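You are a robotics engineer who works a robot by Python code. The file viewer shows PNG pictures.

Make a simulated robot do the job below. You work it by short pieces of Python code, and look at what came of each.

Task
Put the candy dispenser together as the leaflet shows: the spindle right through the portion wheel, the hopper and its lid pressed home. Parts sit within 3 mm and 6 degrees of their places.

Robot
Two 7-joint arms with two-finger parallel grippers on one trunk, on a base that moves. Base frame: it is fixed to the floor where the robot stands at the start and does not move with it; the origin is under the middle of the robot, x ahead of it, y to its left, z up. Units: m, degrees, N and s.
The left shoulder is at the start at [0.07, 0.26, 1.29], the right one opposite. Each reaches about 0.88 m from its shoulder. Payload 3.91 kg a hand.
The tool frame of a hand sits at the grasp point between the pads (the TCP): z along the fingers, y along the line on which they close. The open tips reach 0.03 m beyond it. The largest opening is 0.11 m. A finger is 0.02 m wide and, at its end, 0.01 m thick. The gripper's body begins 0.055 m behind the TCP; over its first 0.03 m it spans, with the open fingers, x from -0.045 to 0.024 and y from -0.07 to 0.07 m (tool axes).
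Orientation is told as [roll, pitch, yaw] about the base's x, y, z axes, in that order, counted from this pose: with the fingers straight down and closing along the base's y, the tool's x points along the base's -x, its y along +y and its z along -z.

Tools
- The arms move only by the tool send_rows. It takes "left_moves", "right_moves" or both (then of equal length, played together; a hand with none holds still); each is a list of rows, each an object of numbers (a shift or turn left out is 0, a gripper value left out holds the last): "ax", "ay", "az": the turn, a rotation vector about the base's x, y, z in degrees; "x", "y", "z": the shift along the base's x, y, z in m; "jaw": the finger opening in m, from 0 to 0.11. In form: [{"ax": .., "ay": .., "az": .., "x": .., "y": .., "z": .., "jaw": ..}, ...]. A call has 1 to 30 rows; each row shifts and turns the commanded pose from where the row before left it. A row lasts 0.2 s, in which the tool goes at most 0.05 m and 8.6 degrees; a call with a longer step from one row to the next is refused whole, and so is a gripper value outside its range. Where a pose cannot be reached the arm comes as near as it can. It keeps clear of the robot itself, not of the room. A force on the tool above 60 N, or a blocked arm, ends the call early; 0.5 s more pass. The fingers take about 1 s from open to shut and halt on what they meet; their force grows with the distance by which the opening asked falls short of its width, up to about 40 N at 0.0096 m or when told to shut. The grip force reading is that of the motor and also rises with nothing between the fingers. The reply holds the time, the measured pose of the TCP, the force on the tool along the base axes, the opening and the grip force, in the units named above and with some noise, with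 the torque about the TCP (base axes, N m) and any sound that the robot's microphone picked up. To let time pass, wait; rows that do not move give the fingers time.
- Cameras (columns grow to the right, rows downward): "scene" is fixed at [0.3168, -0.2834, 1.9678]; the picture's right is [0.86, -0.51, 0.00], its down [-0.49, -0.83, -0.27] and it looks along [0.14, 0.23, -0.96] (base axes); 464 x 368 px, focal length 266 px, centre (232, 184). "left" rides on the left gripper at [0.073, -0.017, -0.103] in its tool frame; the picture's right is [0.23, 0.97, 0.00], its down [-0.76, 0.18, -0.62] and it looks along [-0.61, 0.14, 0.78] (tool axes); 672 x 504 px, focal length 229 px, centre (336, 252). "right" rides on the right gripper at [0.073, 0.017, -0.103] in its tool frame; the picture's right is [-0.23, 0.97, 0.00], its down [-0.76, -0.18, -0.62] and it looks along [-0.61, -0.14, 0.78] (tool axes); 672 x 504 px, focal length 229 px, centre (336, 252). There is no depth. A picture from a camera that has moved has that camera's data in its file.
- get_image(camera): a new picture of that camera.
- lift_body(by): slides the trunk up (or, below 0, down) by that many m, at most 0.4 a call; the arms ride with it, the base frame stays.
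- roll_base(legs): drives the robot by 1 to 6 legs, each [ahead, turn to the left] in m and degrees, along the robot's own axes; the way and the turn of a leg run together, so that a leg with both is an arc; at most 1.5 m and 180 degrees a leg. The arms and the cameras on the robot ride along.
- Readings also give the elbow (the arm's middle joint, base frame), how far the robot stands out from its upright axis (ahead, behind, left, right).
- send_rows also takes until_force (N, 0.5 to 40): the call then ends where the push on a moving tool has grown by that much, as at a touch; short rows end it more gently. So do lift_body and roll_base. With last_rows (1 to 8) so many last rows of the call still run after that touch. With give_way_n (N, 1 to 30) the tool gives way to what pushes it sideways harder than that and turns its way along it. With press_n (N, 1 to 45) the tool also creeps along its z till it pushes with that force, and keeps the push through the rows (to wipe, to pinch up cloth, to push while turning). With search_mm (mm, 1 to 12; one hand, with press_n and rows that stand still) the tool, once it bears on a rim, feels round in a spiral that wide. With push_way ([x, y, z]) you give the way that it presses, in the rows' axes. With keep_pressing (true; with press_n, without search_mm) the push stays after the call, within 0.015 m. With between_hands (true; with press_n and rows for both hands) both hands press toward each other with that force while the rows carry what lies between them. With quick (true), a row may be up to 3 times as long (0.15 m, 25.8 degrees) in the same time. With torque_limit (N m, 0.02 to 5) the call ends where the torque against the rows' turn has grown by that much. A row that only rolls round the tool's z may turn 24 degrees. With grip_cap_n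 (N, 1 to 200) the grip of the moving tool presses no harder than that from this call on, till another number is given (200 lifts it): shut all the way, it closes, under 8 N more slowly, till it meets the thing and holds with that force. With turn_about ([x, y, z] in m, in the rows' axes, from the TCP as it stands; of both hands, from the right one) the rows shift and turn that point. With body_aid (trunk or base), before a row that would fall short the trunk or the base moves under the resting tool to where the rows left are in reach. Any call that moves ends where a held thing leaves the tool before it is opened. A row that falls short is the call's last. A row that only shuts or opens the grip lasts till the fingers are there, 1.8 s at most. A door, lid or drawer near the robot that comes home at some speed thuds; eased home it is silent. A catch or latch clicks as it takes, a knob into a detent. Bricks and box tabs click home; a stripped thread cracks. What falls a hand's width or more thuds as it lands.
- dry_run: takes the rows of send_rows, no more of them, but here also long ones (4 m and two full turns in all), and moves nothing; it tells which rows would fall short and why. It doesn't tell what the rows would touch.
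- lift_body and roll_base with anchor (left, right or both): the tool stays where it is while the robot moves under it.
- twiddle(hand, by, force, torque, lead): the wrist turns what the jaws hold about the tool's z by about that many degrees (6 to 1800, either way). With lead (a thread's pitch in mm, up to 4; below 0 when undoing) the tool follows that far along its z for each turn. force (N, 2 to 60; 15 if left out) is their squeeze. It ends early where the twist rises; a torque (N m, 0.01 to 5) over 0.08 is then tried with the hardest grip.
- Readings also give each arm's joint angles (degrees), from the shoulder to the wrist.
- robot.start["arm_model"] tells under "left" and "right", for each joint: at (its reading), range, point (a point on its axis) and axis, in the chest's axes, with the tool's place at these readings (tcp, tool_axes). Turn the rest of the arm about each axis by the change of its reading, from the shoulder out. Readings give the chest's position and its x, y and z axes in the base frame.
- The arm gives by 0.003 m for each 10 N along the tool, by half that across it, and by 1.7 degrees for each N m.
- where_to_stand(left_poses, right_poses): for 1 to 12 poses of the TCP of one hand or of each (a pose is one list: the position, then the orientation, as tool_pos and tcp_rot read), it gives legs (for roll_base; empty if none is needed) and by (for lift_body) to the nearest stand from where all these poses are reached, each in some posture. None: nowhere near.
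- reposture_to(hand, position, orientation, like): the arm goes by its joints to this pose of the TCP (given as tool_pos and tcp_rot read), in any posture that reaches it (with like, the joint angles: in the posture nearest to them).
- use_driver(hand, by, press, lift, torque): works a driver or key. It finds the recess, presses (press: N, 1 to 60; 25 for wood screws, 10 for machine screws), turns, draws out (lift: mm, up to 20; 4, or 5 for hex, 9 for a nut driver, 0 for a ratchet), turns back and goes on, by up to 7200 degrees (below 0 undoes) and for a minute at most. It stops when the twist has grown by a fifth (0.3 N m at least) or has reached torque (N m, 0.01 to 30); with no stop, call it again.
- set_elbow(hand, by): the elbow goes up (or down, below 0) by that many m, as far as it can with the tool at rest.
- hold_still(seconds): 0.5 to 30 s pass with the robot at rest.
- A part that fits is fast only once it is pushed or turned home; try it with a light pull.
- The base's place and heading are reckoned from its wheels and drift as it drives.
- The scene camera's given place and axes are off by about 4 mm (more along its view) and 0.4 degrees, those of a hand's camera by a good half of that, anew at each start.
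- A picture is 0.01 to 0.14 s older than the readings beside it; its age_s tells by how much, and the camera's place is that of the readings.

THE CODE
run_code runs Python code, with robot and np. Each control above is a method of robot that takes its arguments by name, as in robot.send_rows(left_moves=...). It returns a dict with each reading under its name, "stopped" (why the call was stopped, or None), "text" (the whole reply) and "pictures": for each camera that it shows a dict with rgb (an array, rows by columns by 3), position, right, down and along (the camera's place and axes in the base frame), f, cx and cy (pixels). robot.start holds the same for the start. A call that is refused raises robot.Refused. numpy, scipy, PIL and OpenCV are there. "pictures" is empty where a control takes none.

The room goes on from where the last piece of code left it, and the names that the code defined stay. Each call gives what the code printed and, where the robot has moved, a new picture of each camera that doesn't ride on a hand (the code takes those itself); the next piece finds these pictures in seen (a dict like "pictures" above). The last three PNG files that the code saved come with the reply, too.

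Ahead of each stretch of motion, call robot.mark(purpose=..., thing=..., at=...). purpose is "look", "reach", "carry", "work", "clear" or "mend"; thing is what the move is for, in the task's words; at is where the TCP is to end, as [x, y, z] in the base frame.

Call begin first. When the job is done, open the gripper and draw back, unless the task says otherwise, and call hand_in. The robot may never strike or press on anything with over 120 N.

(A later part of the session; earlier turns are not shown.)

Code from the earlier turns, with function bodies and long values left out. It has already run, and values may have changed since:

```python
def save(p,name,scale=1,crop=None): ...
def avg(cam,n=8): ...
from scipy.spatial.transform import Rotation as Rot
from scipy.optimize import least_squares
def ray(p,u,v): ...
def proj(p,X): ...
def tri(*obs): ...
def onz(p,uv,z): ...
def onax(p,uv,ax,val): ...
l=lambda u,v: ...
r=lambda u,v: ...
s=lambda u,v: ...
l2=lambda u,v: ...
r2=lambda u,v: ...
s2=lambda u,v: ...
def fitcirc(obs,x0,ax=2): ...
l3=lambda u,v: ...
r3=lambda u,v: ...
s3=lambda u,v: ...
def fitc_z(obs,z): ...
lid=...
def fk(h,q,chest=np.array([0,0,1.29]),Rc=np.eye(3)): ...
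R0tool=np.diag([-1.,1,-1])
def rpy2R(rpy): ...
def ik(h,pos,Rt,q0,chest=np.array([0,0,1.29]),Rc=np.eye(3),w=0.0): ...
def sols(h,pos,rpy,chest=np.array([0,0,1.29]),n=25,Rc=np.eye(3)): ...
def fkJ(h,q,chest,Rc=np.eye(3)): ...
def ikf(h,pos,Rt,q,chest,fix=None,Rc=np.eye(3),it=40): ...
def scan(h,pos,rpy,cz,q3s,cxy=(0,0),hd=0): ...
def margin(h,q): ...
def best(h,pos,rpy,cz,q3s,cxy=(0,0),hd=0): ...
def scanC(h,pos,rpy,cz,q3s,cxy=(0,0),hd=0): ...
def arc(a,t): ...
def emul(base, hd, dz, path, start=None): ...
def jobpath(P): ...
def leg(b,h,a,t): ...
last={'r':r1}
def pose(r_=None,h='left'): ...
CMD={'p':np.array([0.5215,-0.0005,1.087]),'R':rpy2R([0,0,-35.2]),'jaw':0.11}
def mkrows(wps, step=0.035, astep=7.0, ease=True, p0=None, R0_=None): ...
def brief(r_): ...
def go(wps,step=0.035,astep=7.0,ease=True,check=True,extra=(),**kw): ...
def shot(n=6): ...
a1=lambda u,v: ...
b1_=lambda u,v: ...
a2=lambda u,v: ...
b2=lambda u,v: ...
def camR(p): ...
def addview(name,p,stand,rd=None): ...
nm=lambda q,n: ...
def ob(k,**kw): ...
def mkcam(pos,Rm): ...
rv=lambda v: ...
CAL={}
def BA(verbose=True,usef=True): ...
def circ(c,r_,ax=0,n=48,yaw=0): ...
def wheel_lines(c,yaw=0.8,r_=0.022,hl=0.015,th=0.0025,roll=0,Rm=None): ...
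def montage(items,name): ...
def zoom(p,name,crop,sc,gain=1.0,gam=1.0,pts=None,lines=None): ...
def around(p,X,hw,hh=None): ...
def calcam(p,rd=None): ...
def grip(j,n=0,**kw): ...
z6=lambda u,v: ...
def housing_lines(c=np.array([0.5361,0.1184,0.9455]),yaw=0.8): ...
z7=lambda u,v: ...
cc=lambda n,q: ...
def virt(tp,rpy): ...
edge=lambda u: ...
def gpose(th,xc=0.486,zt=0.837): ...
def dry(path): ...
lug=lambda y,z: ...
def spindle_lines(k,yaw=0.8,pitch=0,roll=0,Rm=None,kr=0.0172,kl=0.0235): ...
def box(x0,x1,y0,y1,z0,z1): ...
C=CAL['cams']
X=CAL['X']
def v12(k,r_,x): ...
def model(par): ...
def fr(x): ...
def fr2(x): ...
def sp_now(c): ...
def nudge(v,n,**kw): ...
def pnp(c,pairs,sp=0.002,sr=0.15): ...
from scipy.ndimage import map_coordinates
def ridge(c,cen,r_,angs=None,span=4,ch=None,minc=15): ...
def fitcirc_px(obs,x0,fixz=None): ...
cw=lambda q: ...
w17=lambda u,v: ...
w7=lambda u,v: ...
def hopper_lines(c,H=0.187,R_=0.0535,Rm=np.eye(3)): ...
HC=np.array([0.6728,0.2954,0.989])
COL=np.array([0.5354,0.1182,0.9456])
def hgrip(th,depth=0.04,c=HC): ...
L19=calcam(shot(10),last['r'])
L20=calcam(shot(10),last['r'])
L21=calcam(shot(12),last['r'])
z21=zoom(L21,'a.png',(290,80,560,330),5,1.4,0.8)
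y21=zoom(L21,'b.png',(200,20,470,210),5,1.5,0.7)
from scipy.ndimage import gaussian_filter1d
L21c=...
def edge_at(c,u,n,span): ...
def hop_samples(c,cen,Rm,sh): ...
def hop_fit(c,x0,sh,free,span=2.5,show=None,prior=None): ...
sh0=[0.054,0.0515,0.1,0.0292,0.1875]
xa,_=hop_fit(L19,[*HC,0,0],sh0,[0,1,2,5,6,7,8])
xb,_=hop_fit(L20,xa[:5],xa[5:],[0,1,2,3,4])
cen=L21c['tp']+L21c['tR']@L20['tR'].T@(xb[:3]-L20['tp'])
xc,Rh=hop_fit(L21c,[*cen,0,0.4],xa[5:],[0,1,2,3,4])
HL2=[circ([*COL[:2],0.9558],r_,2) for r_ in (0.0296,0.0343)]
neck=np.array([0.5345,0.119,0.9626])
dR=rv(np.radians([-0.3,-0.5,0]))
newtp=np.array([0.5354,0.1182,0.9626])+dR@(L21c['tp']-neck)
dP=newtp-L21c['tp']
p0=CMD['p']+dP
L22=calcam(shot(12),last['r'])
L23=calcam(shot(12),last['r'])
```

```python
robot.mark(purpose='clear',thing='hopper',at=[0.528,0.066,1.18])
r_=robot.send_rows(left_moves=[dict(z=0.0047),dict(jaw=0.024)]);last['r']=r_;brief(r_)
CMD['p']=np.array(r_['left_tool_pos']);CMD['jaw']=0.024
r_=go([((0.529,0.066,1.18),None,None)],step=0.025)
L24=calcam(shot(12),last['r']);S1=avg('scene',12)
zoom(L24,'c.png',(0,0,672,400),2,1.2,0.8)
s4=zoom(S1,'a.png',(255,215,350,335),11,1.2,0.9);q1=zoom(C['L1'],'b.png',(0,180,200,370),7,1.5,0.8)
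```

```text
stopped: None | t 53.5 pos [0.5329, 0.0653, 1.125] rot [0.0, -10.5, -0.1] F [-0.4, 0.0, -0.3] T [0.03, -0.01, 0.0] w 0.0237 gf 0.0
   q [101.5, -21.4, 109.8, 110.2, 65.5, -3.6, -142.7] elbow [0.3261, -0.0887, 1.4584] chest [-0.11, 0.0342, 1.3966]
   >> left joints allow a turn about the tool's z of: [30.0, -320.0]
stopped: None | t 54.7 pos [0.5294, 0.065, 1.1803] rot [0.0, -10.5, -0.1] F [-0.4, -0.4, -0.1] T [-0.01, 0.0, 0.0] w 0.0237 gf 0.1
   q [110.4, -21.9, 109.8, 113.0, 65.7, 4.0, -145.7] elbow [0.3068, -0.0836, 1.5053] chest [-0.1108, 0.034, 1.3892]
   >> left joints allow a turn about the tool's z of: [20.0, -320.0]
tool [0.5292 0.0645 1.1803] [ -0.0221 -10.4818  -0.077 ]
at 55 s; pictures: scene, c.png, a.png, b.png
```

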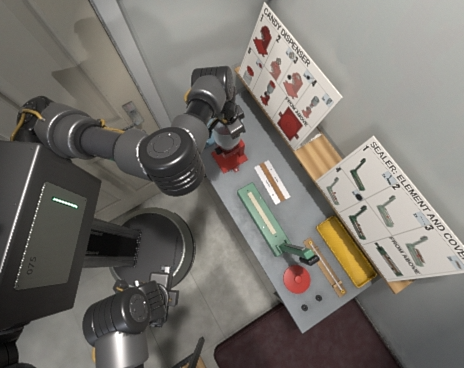

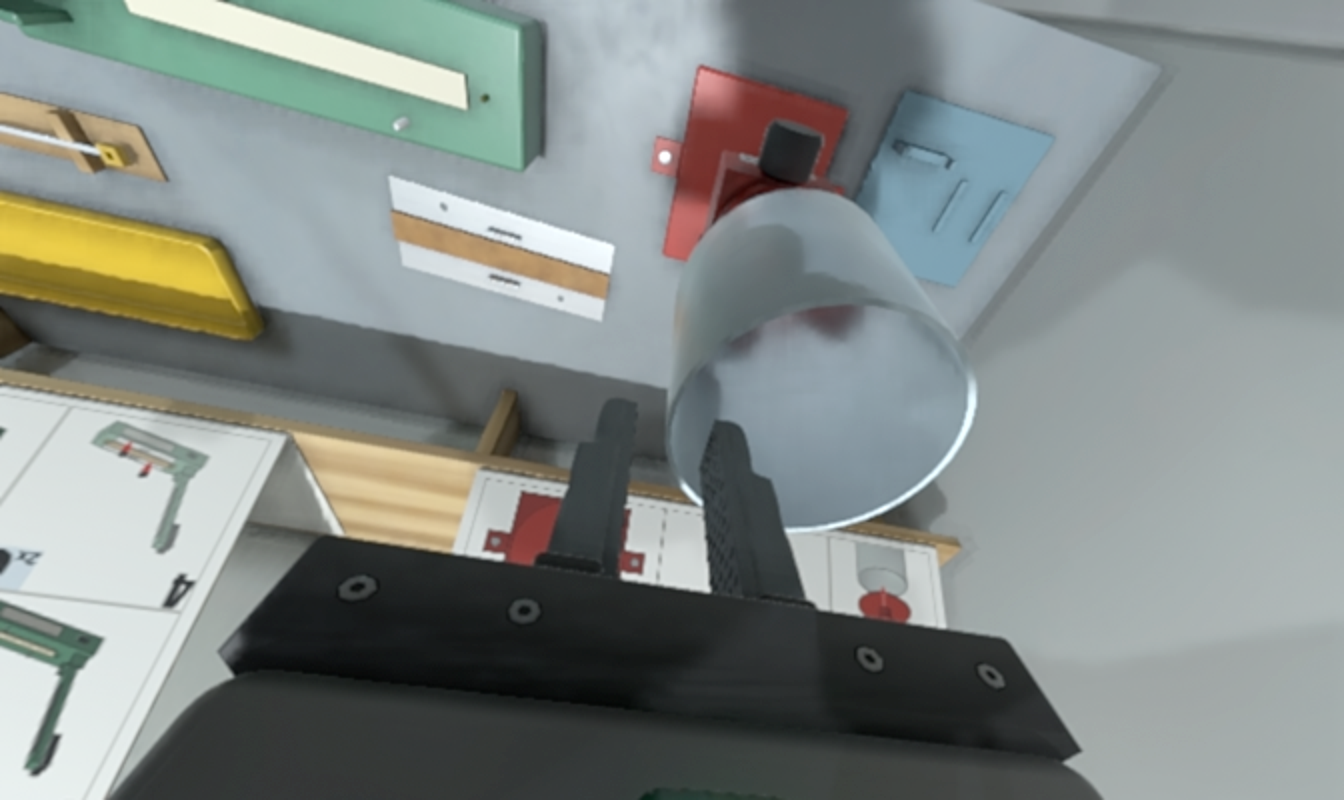

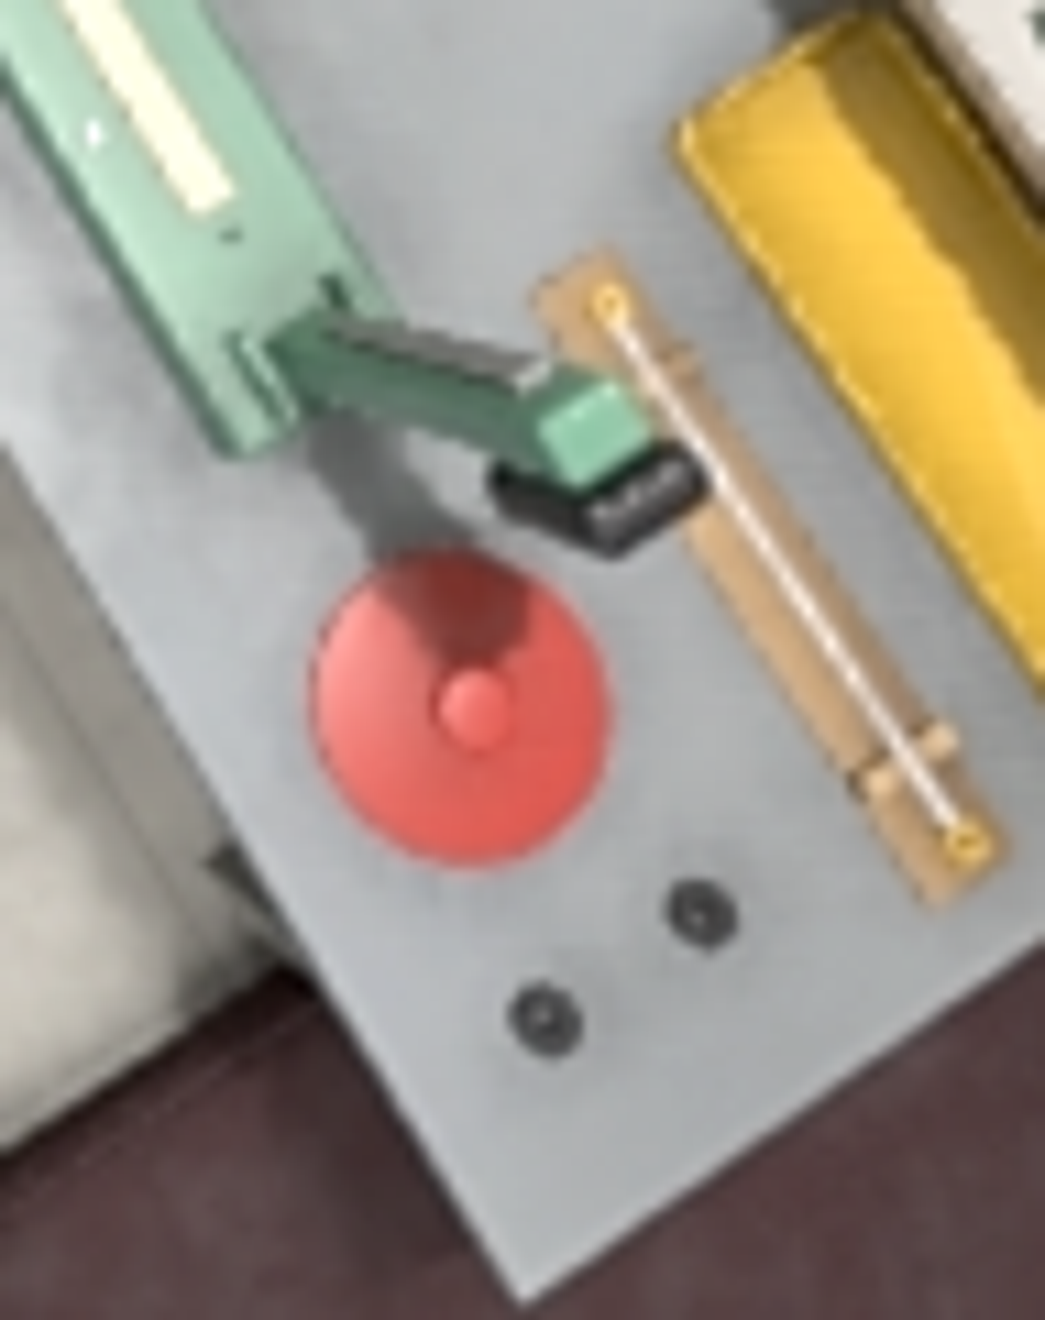

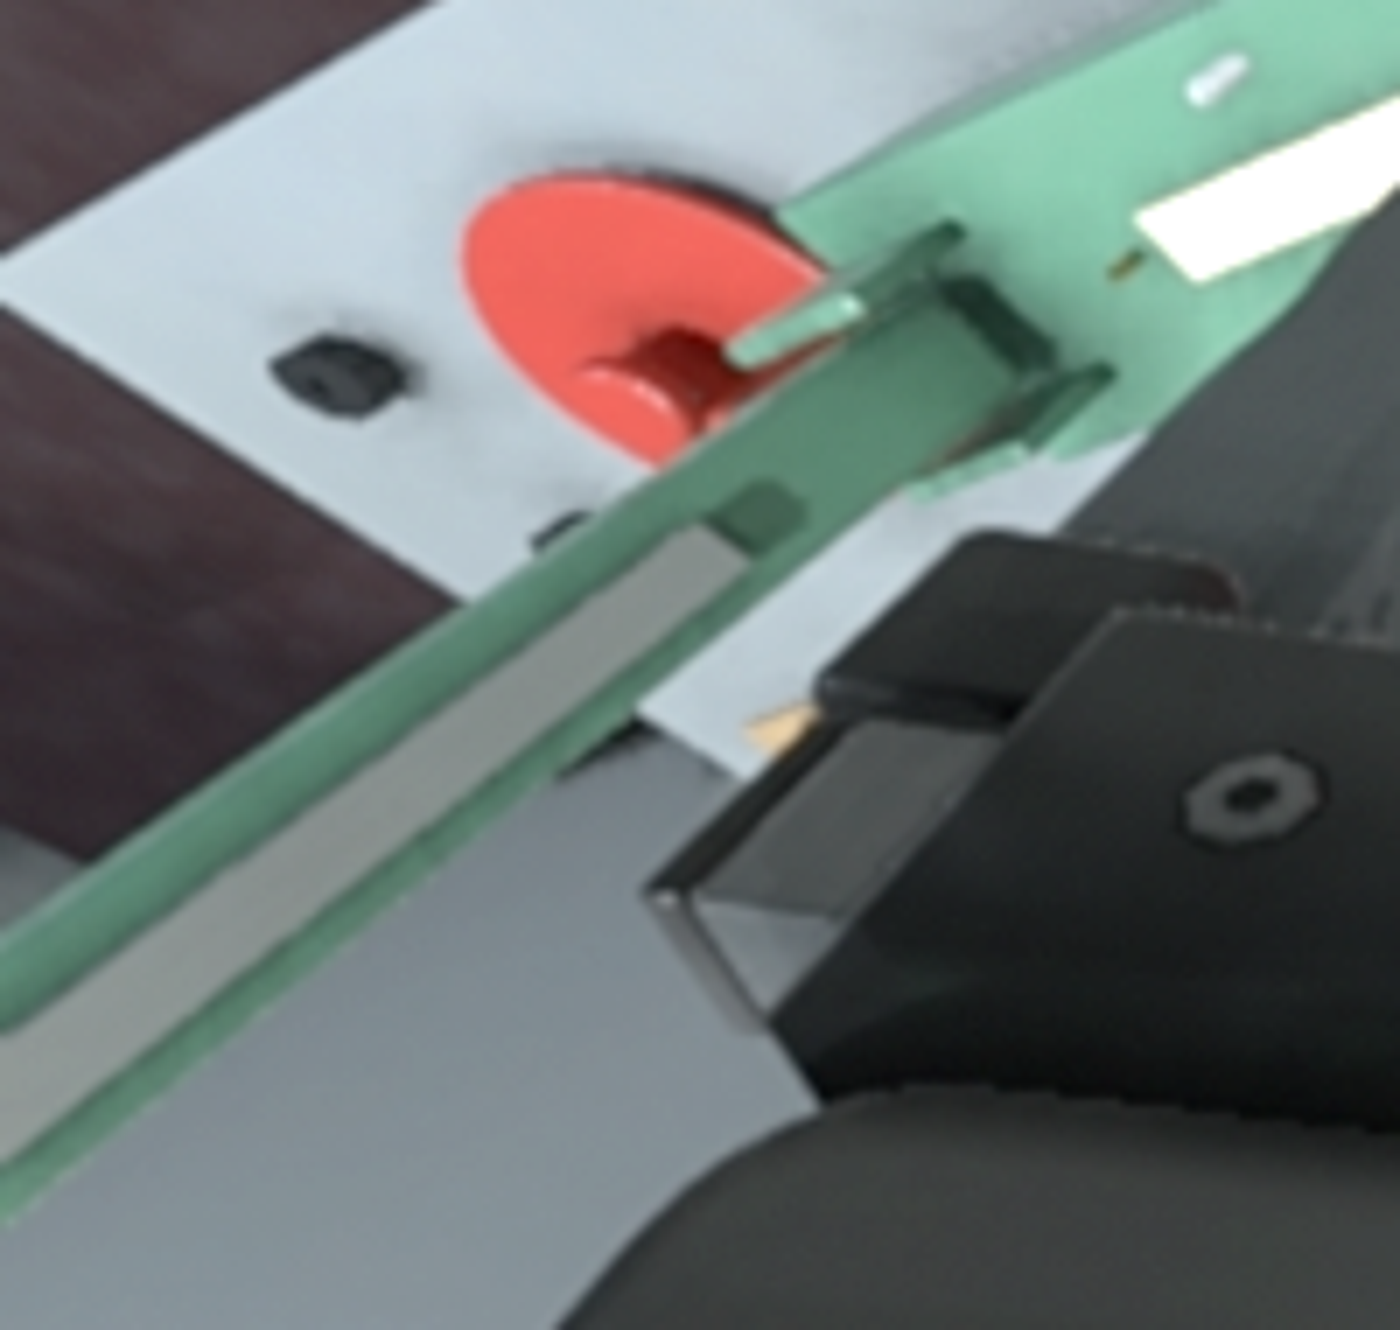

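```python
RC=C['R0'];cR=lambda q:(RC,q[1])
k1=tri(cR(r3(215,448)),q1(320,385));print('knob1',k1)
cor=tri((RC,(171/2,440/2)),q1(-8,282));print('corner',cor)
lidobs=[cR(q) for q in lid]+[q1(*q) for q in [(463,260),(490,200),(570,176),(680,195),(790,250),(490,340),(560,408),(640,460)]]
print('lid',fitcirc_px(lidobs,[0.51,-0.487,0.812,0.055]))
kt=[cR(r3(*q)) for q in [(620,530),(660,497),(720,515),(765,570)]]+[q1(*q) for q in [(578,372),(620,368),(668,395),(692,430)]]
print('knob top',fitcirc_px(kt,[0.51,-0.487,0.84,0.014]))
S1c=pnp(S1,[(k1[0],s4(540,1015)),(cor[0],s4(525,1305)),(X['plateFR'],s2(442,1035)),(X['screwR'],s2(563,998)),(X['plateFL'],s2(312,832)),(X['trayBL'],s2(310,468)),(HC,s2(547,220))],sp=0.005,sr=0.4)
print('lid centre by scene',onz(S1c,s4(462,710)[1],0.813),onz(S1c,s4(476,710)[1],0.842))
t0=zoom(RC,'a.png',(25,300,200,490),7,1.8,0.7)
for nm_,q in dict(hingeF=s4(245,345),topA=s4(540,420),topB=s4(612,380),topC=s4(652,435),topD=s4(580,485),hA=s4(610,555),hB=s4(712,490),hlow=s4(490,490)).items():
    print(nm_,[onz(S1c,q[1],z).round(3) for z in (0.88,1.05,1.1,1.15,1.2)])
print('sealer base',tri(cR((0,(772/2,398/2))),(C['L1'],(570/2,255/2))),tri(q1(1135,215),cR((0,(533/2,484/2)))))
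```

```text
knob1 (array([ 0.4725, -0.5975,  0.8127]), array([0.001, 0.001]))
corner (array([ 0.4164, -0.6823,  0.7898]), array([0.0013, 0.0013]))
lid (array([ 0.5077, -0.4898,  0.8115,  0.0558]), np.float64(0.35324040807285284), 18)
knob top (array([ 0.5073, -0.4899,  0.8368,  0.0136]), np.float64(0.3427207266748019), 8)
pnp [  0.0549  -0.1464  -0.115  -15.1333 -11.4106  -3.2344] res px [-1.5 -0.6 -1.8 -4.   1.4  5.7  3.2  6.5 -0.6  2.7  1.1 -0.8 -0.4 -6.8] tool [ 0.4158 -0.4312  1.7322]
lid centre by scene [ 0.5137 -0.4818  0.813 ] [ 0.5144 -0.4833  0.842 ]
hingeF [array([ 0.506, -0.317,  0.88 ]), array([ 0.483, -0.337,  1.05 ]), array([ 0.476, -0.343,  1.1  ]), array([ 0.469, -0.348,  1.15 ]), array([ 0.462, -0.354,  1.2  ])]
topA [array([ 0.589, -0.398,  0.88 ]), array([ 0.551, -0.404,  1.05 ]), array([ 0.54 , -0.405,  1.1  ]), array([ 0.529, -0.407,  1.15 ]), array([ 0.517, -0.409,  1.2  ])]
topB [array([ 0.622, -0.399,  0.88 ]), array([ 0.578, -0.404,  1.05 ]), array([ 0.565, -0.406,  1.1  ]), array([ 0.552, -0.408,  1.15 ]), array([ 0.54 , -0.409,  1.2  ])]
topC [array([ 0.624, -0.426,  0.88 ]), array([ 0.58 , -0.426,  1.05 ]), array([ 0.567, -0.427,  1.1  ]), array([ 0.554, -0.427,  1.15 ]), array([ 0.541, -0.427,  1.2  ])]
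topD [array([ 0.589, -0.428,  0.88 ]), array([ 0.551, -0.428,  1.05 ]), array([ 0.54 , -0.428,  1.1  ]), array([ 0.529, -0.429,  1.15 ]), array([ 0.518, -0.429,  1.2  ])]
hA [array([ 0.585, -0.458,  0.88 ]), array([ 0.548, -0.453,  1.05 ]), array([ 0.537, -0.451,  1.1  ]), array([ 0.526, -0.45 ,  1.15 ]), array([ 0.515, -0.448,  1.2  ])]
hB [array([ 0.634, -0.457,  0.88 ]), array([ 0.588, -0.452,  1.05 ]), array([ 0.574, -0.451,  1.1  ]), array([ 0.561, -0.449,  1.15 ]), array([ 0.547, -0.448,  1.2  ])]
hlow [array([ 0.558, -0.412,  0.88 ]), array([ 0.525, -0.415,  1.05 ]), array([ 0.516, -0.416,  1.1  ]), array([ 0.506, -0.417,  1.15 ]), array([ 0.496, -0.418,  1.2  ])]
sealer base (array([ 0.4819, -0.0571,  0.8496]), array([0.0014, 0.0014])) (array([ 0.508 , -0.2847,  0.8711]), array([0.0006, 0.0006]))
at 55 s; pictures: a.png
```

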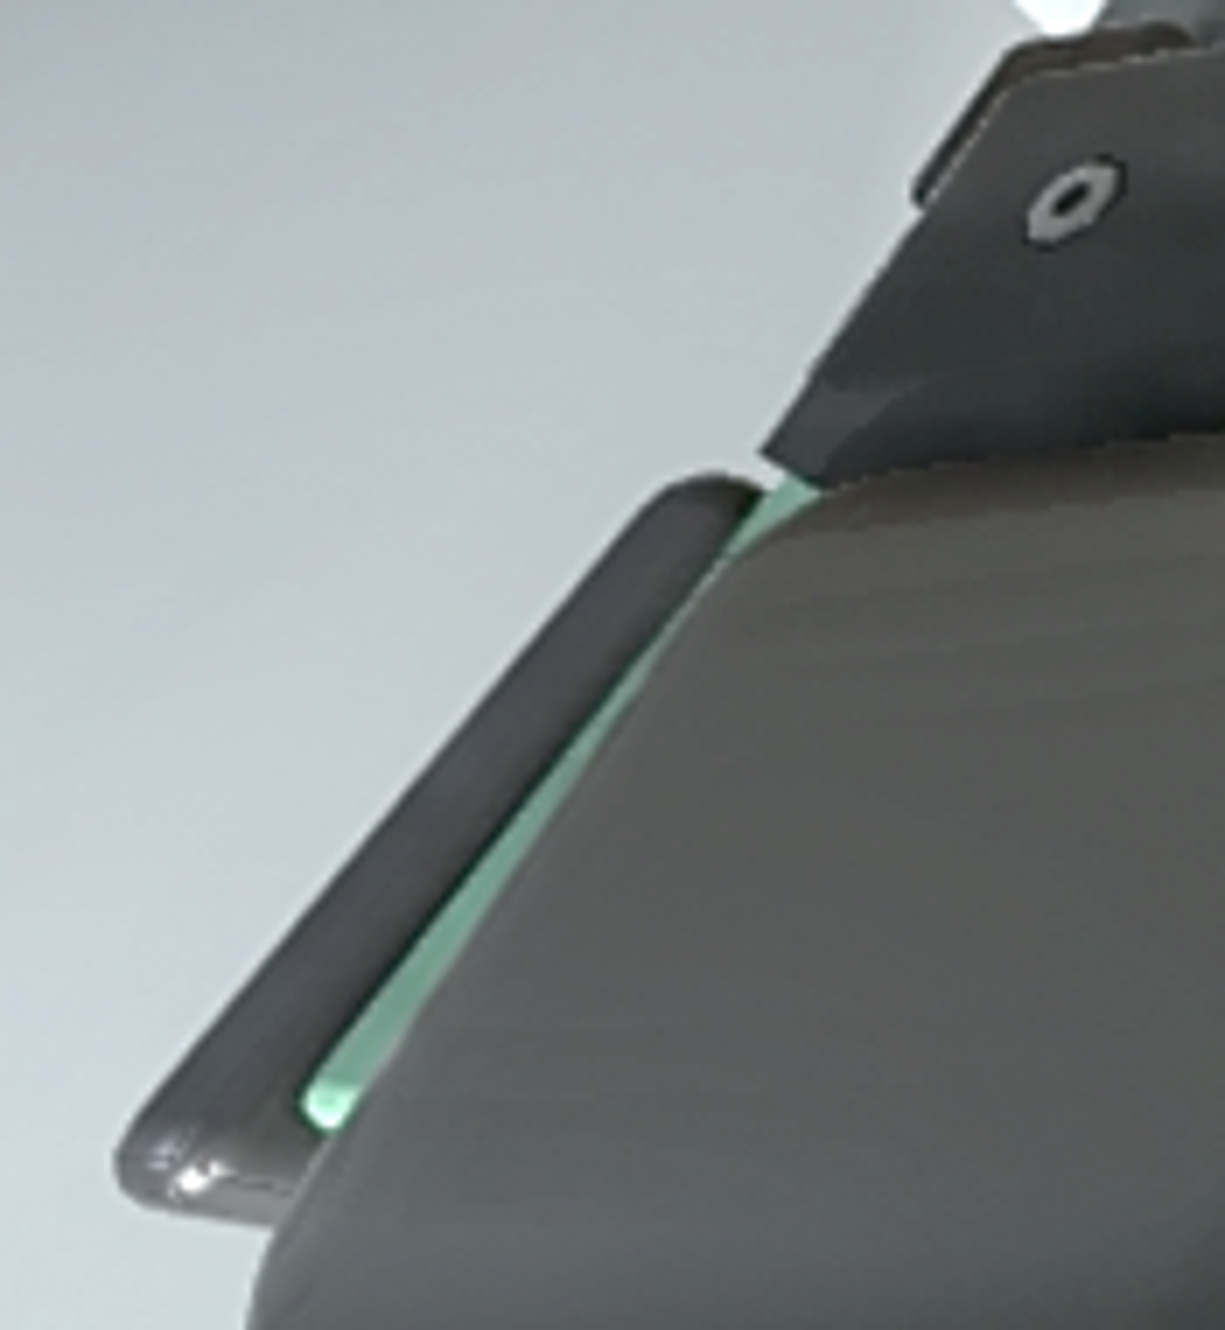

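```python
def pnp(c,pairs,sp=0.002,sr=0.15):
    Rc=camR(c)
    def mk(x): 
        d=mkcam(c['position']+x[:3],rv(np.radians(x[3:]))@Rc);d.update(rgb=c['rgb'],f=c['f'],cx=c['cx'],cy=c['cy']);return d
    def f(x):
        d=mk(x);return np.r_[np.concatenate([proj(d,P)[0]-q[1] for P,q in pairs])/0.3,x[:3]/sp,x[3:]/sr]
    r_=least_squares(f,np.zeros(6),x_scale=[1e-3]*3+[0.1]*3);d=mk(r_.x)
    d['tR']=camR(d)@CAL['mr'].T;d['tp']=d['position']-d['tR']@CAL['mp']
    print('pnp',r_.x,'res px',(r_.fun[:-6]*0.3).round(1),'tool',d['tp']);return d
S1c=pnp(S1,[(k1[0],s4(540,1015)),(np.array([0.5073,-0.4899,0.8368]),s4(476,710)),(X['plateFR'],s2(442,1035)),(X['screwR'],s2(563,998)),(X['plateFL'],s2(312,832)),(HC,s2(547,220))],sp=0.005,sr=0.4)
cS=lambda q:(S1c,q[1])
print('green top',tri(t0(320,1110),cS(s4(578,480))),'black top',tri(t0(140,1180),cS(s4(608,548))),'black low',tri(t0(690,485),cS(s4(497,492))))
print('hinge',tri(q1(740,355),cS(s4(290,420))),tri(q1(855,300),cS(s4(243,345))))
print('base rear corner',tri(q1(780,215),cS(s4(228,458))))
for nm_,q in dict(topA=s4(540,420),topB=s4(612,380),topC=s4(652,435),topD=s4(580,485),hA=s4(610,555),hB=s4(712,490),hlow=s4(490,490)).items():
    print(nm_,[onz(S1c,q[1],z).round(3) for z in (1.1,1.17,1.2)])
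print(onz(S1c,s4(525,1305)[1],0.80),onz(S1c,s4(0,440)[1],0.80))
```

```text
pnp [ 0.0012  0.0012  0.0042 -0.1628 -0.0224  0.1242] res px [ 0.4  0.5 -0.3 -0.5 -0.1  0.  -0.  -0.2 -0.1 -0.   0.1  0.2] tool [ 0.3367 -0.2496  1.8492]
green top (array([ 0.5074, -0.3968,  1.169 ]), array([0.0003, 0.0003])) black top (array([ 0.5033, -0.4136,  1.1756]), array([0.0003, 0.0003])) black low (array([ 0.502 , -0.3992,  1.093 ]), array([0.0017, 0.0017]))
hinge (array([ 0.4961, -0.3665,  0.8969]), array([0.001, 0.001])) (array([ 0.4964, -0.3364,  0.8924]), array([0.0008, 0.0008]))
base rear corner (array([ 0.4769, -0.3692,  0.8614]), array([0.003, 0.003]))
topA [array([ 0.524, -0.387,  1.1  ]), array([ 0.507, -0.379,  1.17 ]), array([ 0.5  , -0.375,  1.2  ])]
topB [array([ 0.548, -0.388,  1.1  ]), array([ 0.53, -0.38,  1.17]), array([ 0.522, -0.376,  1.2  ])]
topC [array([ 0.549, -0.407,  1.1  ]), array([ 0.531, -0.397,  1.17 ]), array([ 0.523, -0.393,  1.2  ])]
topD [array([ 0.524, -0.408,  1.1  ]), array([ 0.507, -0.398,  1.17 ]), array([ 0.5  , -0.393,  1.2  ])]
hA [array([ 0.52 , -0.428,  1.1  ]), array([ 0.504, -0.416,  1.17 ]), array([ 0.497, -0.411,  1.2  ])]
hB [array([ 0.556, -0.428,  1.1  ]), array([ 0.536, -0.417,  1.17 ]), array([ 0.528, -0.411,  1.2  ])]
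hlow [array([ 0.501, -0.396,  1.1  ]), array([ 0.486, -0.387,  1.17 ]), array([ 0.48 , -0.383,  1.2  ])]
[ 0.4147 -0.6753  0.8   ] [ 0.4099 -0.3234  0.8   ]
at 55 s; pictures: none, as the robot has not moved
```

```python
LID=np.array([0.5075,-0.490,0.8115]);B1=np.array([-0.1105,0.0335]);H1=-35.2
def scanY(pos,cz,cxy,hd,yaw,pitch=0,q3s=(110,120,130,138,144)):
    out=[];Rc=Rot.from_euler('z',hd,degrees=True).as_matrix()
    for q3 in q3s:
        for q0 in ([90,-5,q3,90,50,0,-130],[140,30,q3,120,20,10,-130],[90,-5,q3,90,50,0,-60]):
            q,pts=ikf('left',np.array(pos),rpy2R((0,pitch,yaw)),q0,np.array([*cxy,cz]),2,Rc,it=25)
            if q is not None: out.append((margin('left',q),q,pts));break
    return max(out,key=lambda x:x[0]) if out else None
def segdist(a,b,c,d):
    s_=np.linspace(0,1,15)[:,None];P=a+(b-a)*s_;Q=c+(d-c)*s_;return np.linalg.norm(P[:,None]-Q[None],axis=2).min()
SA,SB=np.array([0.518,-0.36,0.88]),np.array([0.519,-0.405,1.175])
for a in (0.10,0.15,0.2,0.25):
  for t in (-30,-40,-50):
    b2,h2=leg(B1,H1,a,t)
    s1=scanY(LID+[0,0,0.035],1.39,b2,h2,-10,-10);s2_=scanY([0.40,-0.44,1.0],1.39,b2,h2,-10,-10);s3_=scanY([0.5354,0.118,1.19],1.39,b2,h2,60,0)
    f_=lambda s:None if s is None else (int(s[0]),s[1].round(0).tolist(),s[2][3].round(2).tolist())
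    print(a,t,b2.round(2),round(h2),'\n   lid',f_(s1),None if s1 is None else round(min(segdist(s1[2][3],s1[2][4],SA,SB),segdist(s1[2][4],s1[2][6],SA,SB)),3),'\n   front',f_(s2_),'\n   top',f_(s3_))
```

```text
0.1 -30 [-0.05 -0.04] -65 
   lid (14, [71.0, -8.0, 130.0, 40.0, 36.0, 19.0, -83.0], [0.34, -0.33, 1.25]) 0.079 
   front None 
   top None
0.1 -40 [-0.05 -0.05] -75 
   lid (17, [71.0, -5.0, 120.0, 56.0, 43.0, 1.0, -81.0], [0.3, -0.39, 1.25]) 0.102 
   front (3, [102.0, -19.0, 144.0, 106.0, 29.0, -4.0, -106.0], [0.21, -0.42, 1.44]) 
   top None
0.1 -50 [-0.06 -0.05] -85 
   lid (25, [69.0, 2.0, 120.0, 68.0, 46.0, -8.0, -86.0], [0.27, -0.44, 1.24]) 0.113 
   front (10, [96.0, -12.0, 130.0, 114.0, 42.0, -13.0, -109.0], [0.18, -0.48, 1.41]) 
   top None
0.15 -30 [-0.02 -0.08] -65 
   lid (8, [77.0, -15.0, 138.0, 62.0, 28.0, 9.0, -94.0], [0.33, -0.39, 1.28]) 0.093 
   front None 
   top None
0.15 -40 [-0.03 -0.09] -75 
   lid (13, [75.0, -9.0, 130.0, 73.0, 36.0, -4.0, -92.0], [0.3, -0.45, 1.27]) 0.108 
   front (0, [102.0, -23.0, 144.0, 116.0, 31.0, -11.0, -106.0], [0.21, -0.46, 1.44]) 
   top None
0.15 -50 [-0.04 -0.09] -85 
   lid (20, [69.0, -2.0, 120.0, 80.0, 46.0, -16.0, -91.0], [0.27, -0.49, 1.24]) 0.115 
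   front (9, [99.0, -11.0, 138.0, 123.0, 36.0, -19.0, -114.0], [0.21, -0.52, 1.43]) 
   top None
0.2 -30 [ 0.02 -0.12] -65 
   lid (3, [80.0, -18.0, 144.0, 76.0, 23.0, 1.0, -99.0], [0.34, -0.44, 1.3]) 0.102 
   front None 
   top None
0.2 -40 [ 0.   -0.13] -75 
   lid (9, [75.0, -14.0, 130.0, 85.0, 35.0, -12.0, -95.0], [0.3, -0.49, 1.27]) 0.115 
   front None 
   top None
0.2 -50 [-0.01 -0.13] -85 
   lid (17, [73.0, -3.0, 130.0, 92.0, 39.0, -20.0, -100.0], [0.29, -0.54, 1.26]) 0.115 
   front (9, [97.0, -13.0, 138.0, 132.0, 38.0, -28.0, -117.0], [0.22, -0.56, 1.41]) 
   top None
0.25 -30 [ 0.05 -0.16] -65 
   lid None None 
   front None 
   top None
0.25 -40 [ 0.03 -0.17] -75 
   lid (8, [78.0, -15.0, 138.0, 95.0, 29.0, -18.0, -100.0], [0.32, -0.53, 1.29]) 0.115 
   front None 
   top None
0.25 -50 [ 0.01 -0.18] -85 
   lid (17, [71.0, -6.0, 130.0, 100.0, 40.0, -28.0, -102.0], [0.29, -0.58, 1.25]) 0.115 
   front (4, [93.0, -14.0, 138.0, 139.0, 43.0, -37.0, -122.0], [0.23, -0.6, 1.39]) 
   top (0, [37.0, 106.0, 144.0, 109.0, 84.0, 12.0, -154.0], [0.62, -0.1, 1.47])
at 55 s; pictures: none, as the robot has not moved
```

```python
def Rz(d): return rv([0,0,np.radians(d)])
def tobody(p,b,h): return Rz(h).T@(np.array(p)-[*b,0])
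def toworld(p,b,h): return Rz(h)@p+[*b,0]
pb=tobody(CMD['p'],B1,H1);print('body',pb)
for a,t in [(0.05,-50),(0.08,-50),(0.10,-50),(0.06,-55)]:
    P=np.array([toworld(pb,*leg(B1,H1,a*s_,t*s_)) for s_ in np.linspace(0.01,1,60)])
    d=np.linalg.norm(P[:,:2]-np.clip(P[:,:2],[0.5,-0.42],[0.54,-0.375]),axis=1)
    b2,h2=leg(B1,H1,a,t)
    def emu(path):
        return [(toworld(tobody(p,b2,h2),B1,H1),Rot.from_matrix(Rz(H1-h2)@rpy2R(o)@R0tool.T).as_euler('xyz',degrees=True)) for p,o in path]
    oL=(0,-10,-20);gL=LID+[-0.005,0.002,0.034]
    print(a,t,b2.round(3),'end',P[-1].round(3),'clear',d.min().round(3),dry(emu([((0.40,-0.51,1.03),oL),(gL+[-0.012,0,0.05],oL),(gL,oL),(gL+[-0.01,0,0.03],oL),((0.39,-0.51,1.02),oL),((0.335,-0.50,1.215),(0,-10,t))])))
RR=avg('right',6);zoom(RR,'a.png',(0,0,672,330),2,1.2,0.8);print(RR['position'])
```

```text
body [0.5038 0.3952 1.18  ]
0.05 -50 [-0.086 -0.009] end [ 0.35  -0.478  1.18 ] clear 0.061 left hand would fall short: row 6 (row 6: the arm would meet the robot's body; short by 0.014 m and 2.0 degrees; another posture of the arm reaches the last pose; with body_aid the robot looks for a place from which the rows are in reach)
0.08 -50 [-0.072 -0.034] end [ 0.364 -0.503  1.18 ] clear 0.042 left hand would fall short: row 6 (row 6: the arm would meet the robot's body; short by 0.04 m and 6.0 degrees; another posture of the arm reaches the last pose; with body_aid the robot looks for a place from which the rows are in reach)
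0.1 -50 [-0.062 -0.051] end [ 0.374 -0.52   1.18 ] clear 0.03 left hand would fall short: row 6 (row 6: the arm would meet the robot's body; short by 0.073 m and 11.0 degrees; another posture of the arm reaches the last pose; with body_aid the robot looks for a place from which the rows are in reach)
0.06 -55 [-0.084 -0.018] end [ 0.309 -0.523  1.18 ] clear 0.058 every row is in reach
[ 0.074  -0.2177  1.3136]
at 55 s; pictures: scene, a.png
```

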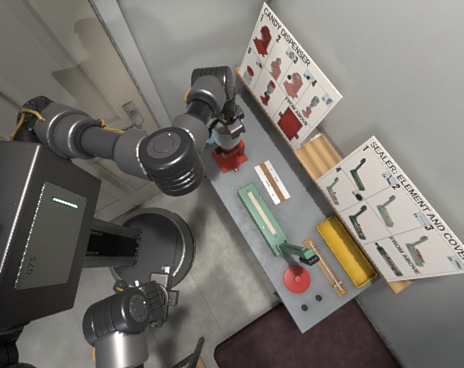

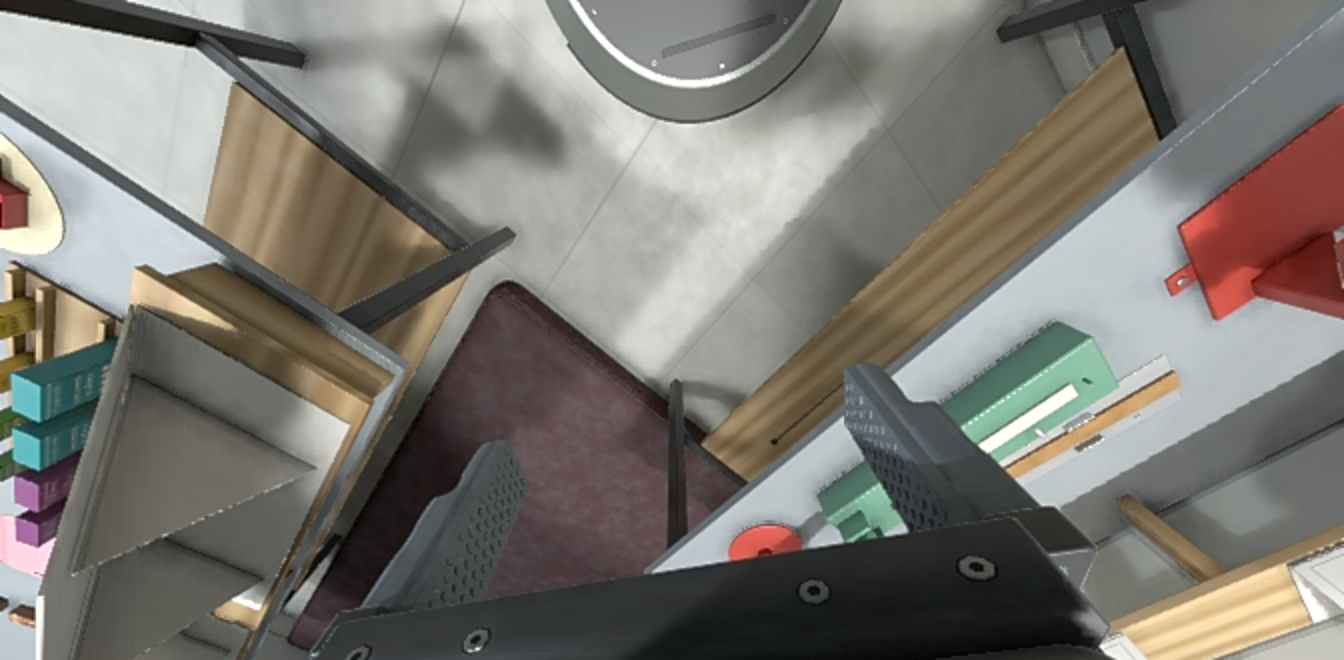

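```python
print('2nd table',onz(RR,(405/2,365/2),0.8),onz(RR,(0,100/2),0.8),'foot',onz(RR,(512/2,232/2),0.02),onz(RR,(300/2,55/2),0.02))
robot.mark(purpose='reach',thing='hopper lid',at=[0.5025,-0.488,0.8455])
r_=robot.roll_base(legs=[[0.06,-55]]);last['r']=r_;brief(r_);print(r_['robot x, y, heading'])
CMD['p'],CMD['R']=pose(r_)
L25=calcam(shot(10),last['r'])
zoom(L25,'a.png',(0,0,672,504),2,1.2,0.8)
```

```text
2nd table [-0.0204 -0.5739  0.8   ] [-0.3652 -0.5738  0.8   ] foot [-0.1004 -0.6097  0.02  ] [-0.5776 -0.618   0.02  ]
stopped: None | t 58.1 pos [0.2993, -0.5277, 1.1801] rot [-0.1, -10.4, -55.9] F [0.6, 0.8, -0.1] T [0.01, -0.01, -0.01] w 0.0237 gf 0.1
   q [110.4, -21.9, 109.8, 113.1, 65.9, 4.0, -145.8] elbow [0.0536, -0.4294, 1.5072] chest [-0.0857, -0.0161, 1.3905]
[-0.0855, -0.0181, -90.9]
tool [ 0.2995 -0.5277  1.1807] [ -0.193  -10.4537 -55.8675]
at 58 s; pictures: scene, a.png
```

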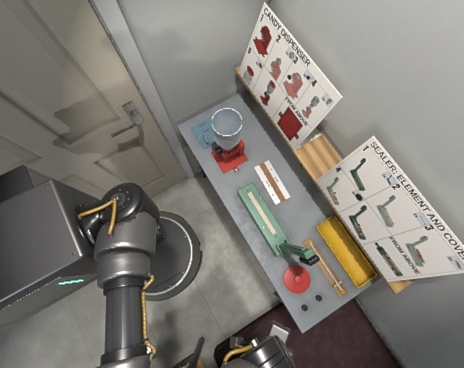

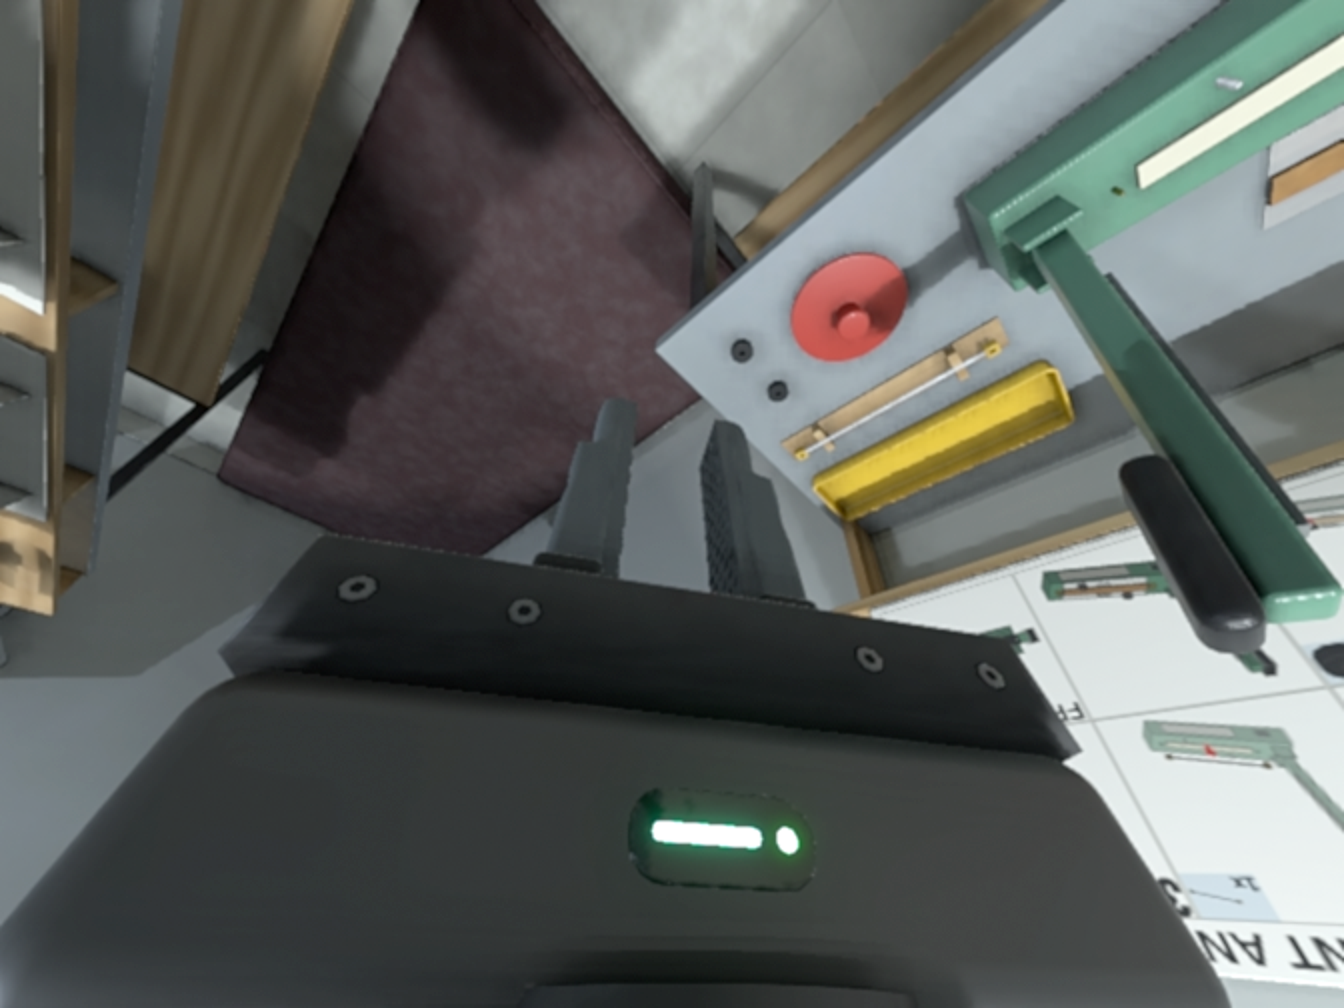

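```python
def circ_edges(c,cen,r_,angs,span=3,gmin=4,Rm=np.eye(3)):
    out=[]
    for a in np.radians(angs):
        P=cen+Rm@[r_*np.cos(a),r_*np.sin(a),0];T=Rm@[-np.sin(a),np.cos(a),0];u=proj(c,P)[0];tt=proj(c,P+T*1e-3)[0]-u;n=np.array([-tt[1],tt[0]])/np.linalg.norm(tt)
        if not(6<u[0]<666 and 6<u[1]<498): continue
        q,gm=edge_at(c,u,n,span)
        if gm>gmin: out.append((c,q))
    return out
x=np.r_[onz(L25,(850/2,307/2),0.8115),0.0555];print(x)
for it in range(3):
    o25=circ_edges(L25,x[:3],x[3],np.arange(0,360,8),span=3 if it==0 else 1.5);x,e,n=fitcirc_px(o25,x,fixz=0.8105);x[2]=0.8105
print('lid',x,e,n,'knob',onz(L25,(854/2,323/2),0.837));lid25=x.copy()
print('handle',onz(L25,(1232/2,640/2),1.176),onz(L25,(1200/2,635/2),1.176))
oL=(0,0,-50);gL=np.array([x[0],x[1],0.843])
print(dry([((0.40,-0.515,1.02),oL),(gL+[-0.01,0,0.05],oL),(gL,oL),(gL+[-0.005,0,0.03],oL),((0.39,-0.515,1.0),oL),((0.29,-0.50,1.225),oL)]))
s1=scanY(gL,1.39,np.array([-0.0855,-0.0181]),-90.9,-50,0);print(s1[1].round(0),s1[2].round(3),segdist(s1[2][3],s1[2][4],SA,SB),segdist(s1[2][4],s1[2][6],SA,SB))
```

```text
[ 0.4991 -0.4903  0.8115  0.0555]
lid [ 0.5038 -0.4948  0.8105  0.0553] 0.19643099629130129 45 knob [ 0.5014 -0.4932  0.837 ]
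handle [ 0.5196 -0.4159  1.176 ] [ 0.5066 -0.4251  1.176 ]
every row is in reach
[  65.   21.  120.   43.   59.   -2. -119.] [[ 0.101 -0.091  1.39 ]
 [ 0.174 -0.092  1.39 ]
 [ 0.212 -0.189  1.345]
 [ 0.327 -0.4    1.23 ]
 [ 0.503 -0.498  1.11 ]
 [ 0.504 -0.495  1.033]
 [ 0.504 -0.495  0.978]] 0.09394604826964705 0.10269593810363369
at 58 s; pictures: scene
```

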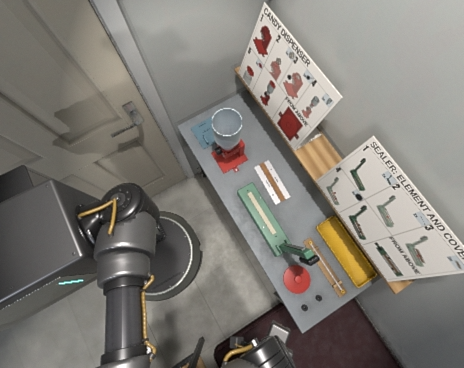

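```python
oL=(0,-10,0);gL=np.array([0.5030-0.0017,-0.4943,0.8437])
s1=scanY(gL,1.39,np.array([-0.0855,-0.0181]),-90.9,0,-10);print(s1[1].round(0),s1[2][3:].round(3),segdist(s1[2][3],s1[2][4],SA,SB),segdist(s1[2][4],s1[2][6],SA,SB))
robot.mark(purpose='reach',thing='hopper lid',at=[round(float(v),4) for v in gL])
r_=go([((0.385,-0.52,1.01),(0,-10,-20),0.04),((0.465,-0.503,0.905),oL,0.05),(gL+[-0.007,0,0.036],oL,0.05)])
L26=calcam(shot(12),last['r'])
z26=zoom(L26,'a.png',(240,120,460,320),6,1.3,0.8)
```

```text
[ 63.  10. 110.  55.  54.  -9. -64.] [[ 0.263 -0.417  1.215]
 [ 0.45  -0.506  1.105]
 [ 0.468 -0.494  1.031]
 [ 0.478 -0.494  0.977]] 0.130325897354512 0.12510019494002889
stopped: None | t 60.9 pos [0.4965, -0.4935, 0.8791] rot [0.1, -10.2, 0.1] F [0.3, -0.1, -0.2] T [0.04, -0.01, -0.02] w 0.0496 gf 0.1
   q [74.6, 10.6, 124.5, 67.4, 45.4, -1.0, -80.7] elbow [0.2642, -0.4418, 1.2762] chest [-0.0855, -0.0161, 1.3892]
   >> left joints allow a turn about the tool's z of: [340.0, -270.0]
tool [ 0.496  -0.4942  0.8793] [  0.0727 -10.2032   0.0218]
at 61 s; pictures: scene, a.png
```

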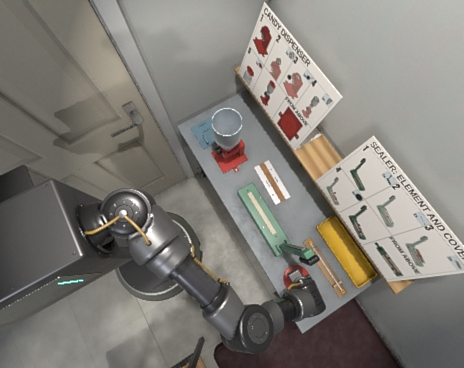

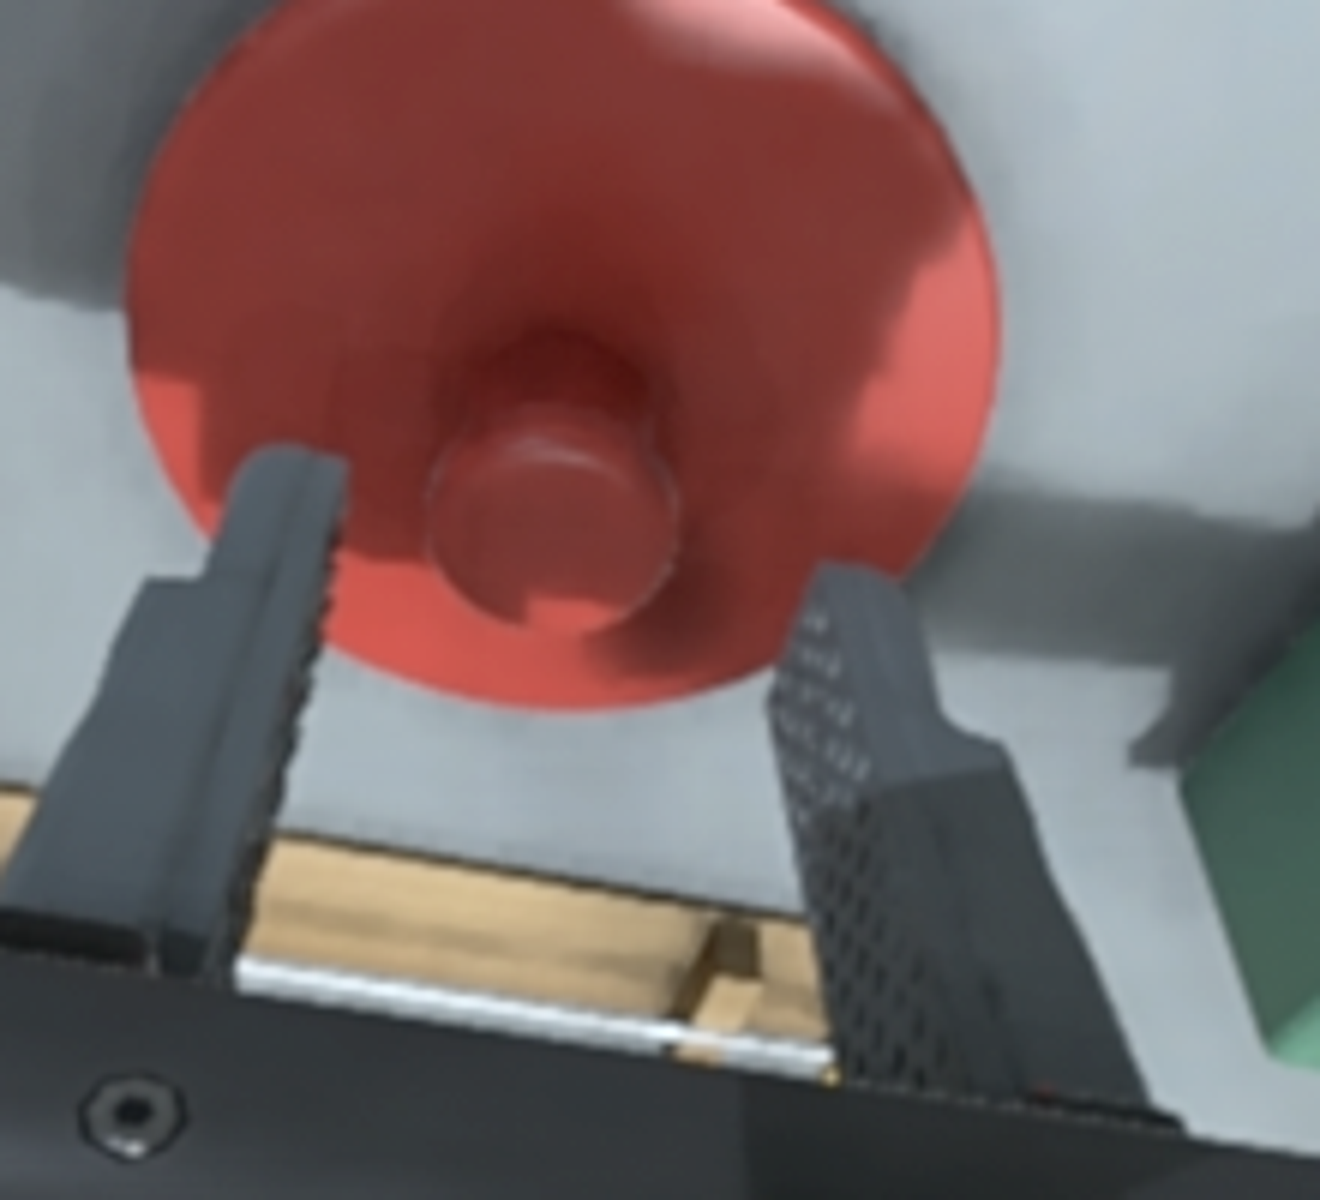

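```python
x=lid25.copy()
for it in range(3):
    o26=circ_edges(L26,x[:3],x[3],np.arange(0,360,5),span=7 if it==0 else 1.8)
    o26=[(c,q) for c,q in o26 if not(q[1]>195 and (q[0]<298 or q[0]>364))]
    x,e,n=fitcirc_px(o26+o25,x)
print('brim',x,e,n);lid26=x.copy()
for z in (0.809,0.811,0.813): print(z,fitcirc_px(o26,x,fixz=z))
capo=[z26(*q) for q in [(428,520),(445,585),(500,622),(570,637),(630,615),(670,565),(680,520)]]
for z in (0.834,0.836,0.838,0.84): print('cap',z,fitcirc_px(capo,[0.504,-0.494,z,0.0136],fixz=z))
LLn=[circ(x[:3],x[3],2),circ([x[0],x[1],0.837],0.0136,2),circ([x[0],x[1],x[2]],0.0115,2)]
zoom(L26,'a.png',(240,90,430,260),8,1.6,0.8,lines=LLn)
zoom(L25,'b.png',(385,115,465,190),14,1.2,0.9,lines=LLn)
```

```text
brim [ 0.5048 -0.4961  0.8097  0.056 ] 0.28143807247364594 92
0.809 (array([ 0.5054, -0.4961,  0.8093,  0.0563]), np.float64(0.1298395713578252), 47)
0.811 (array([ 0.5041, -0.4963,  0.8113,  0.0556]), np.float64(0.12983009898439515), 47)
0.813 (array([ 0.5028, -0.4965,  0.8097,  0.0549]), np.float64(0.1298301071022115), 47)
cap 0.834 (array([ 0.5072, -0.4955,  0.8355,  0.0153]), np.float64(0.27379216653010613), 7)
cap 0.836 (array([ 0.5057, -0.4958,  0.8363,  0.015 ]), np.float64(0.27379437446468696), 7)
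cap 0.838 (array([ 0.5041, -0.496 ,  0.8381,  0.0148]), np.float64(0.273791394402182), 7)
cap 0.84 (array([ 0.5025, -0.4963,  0.8401,  0.0146]), np.float64(0.27378343765925517), 7)
at 61 s; pictures: a.png, b.png
```

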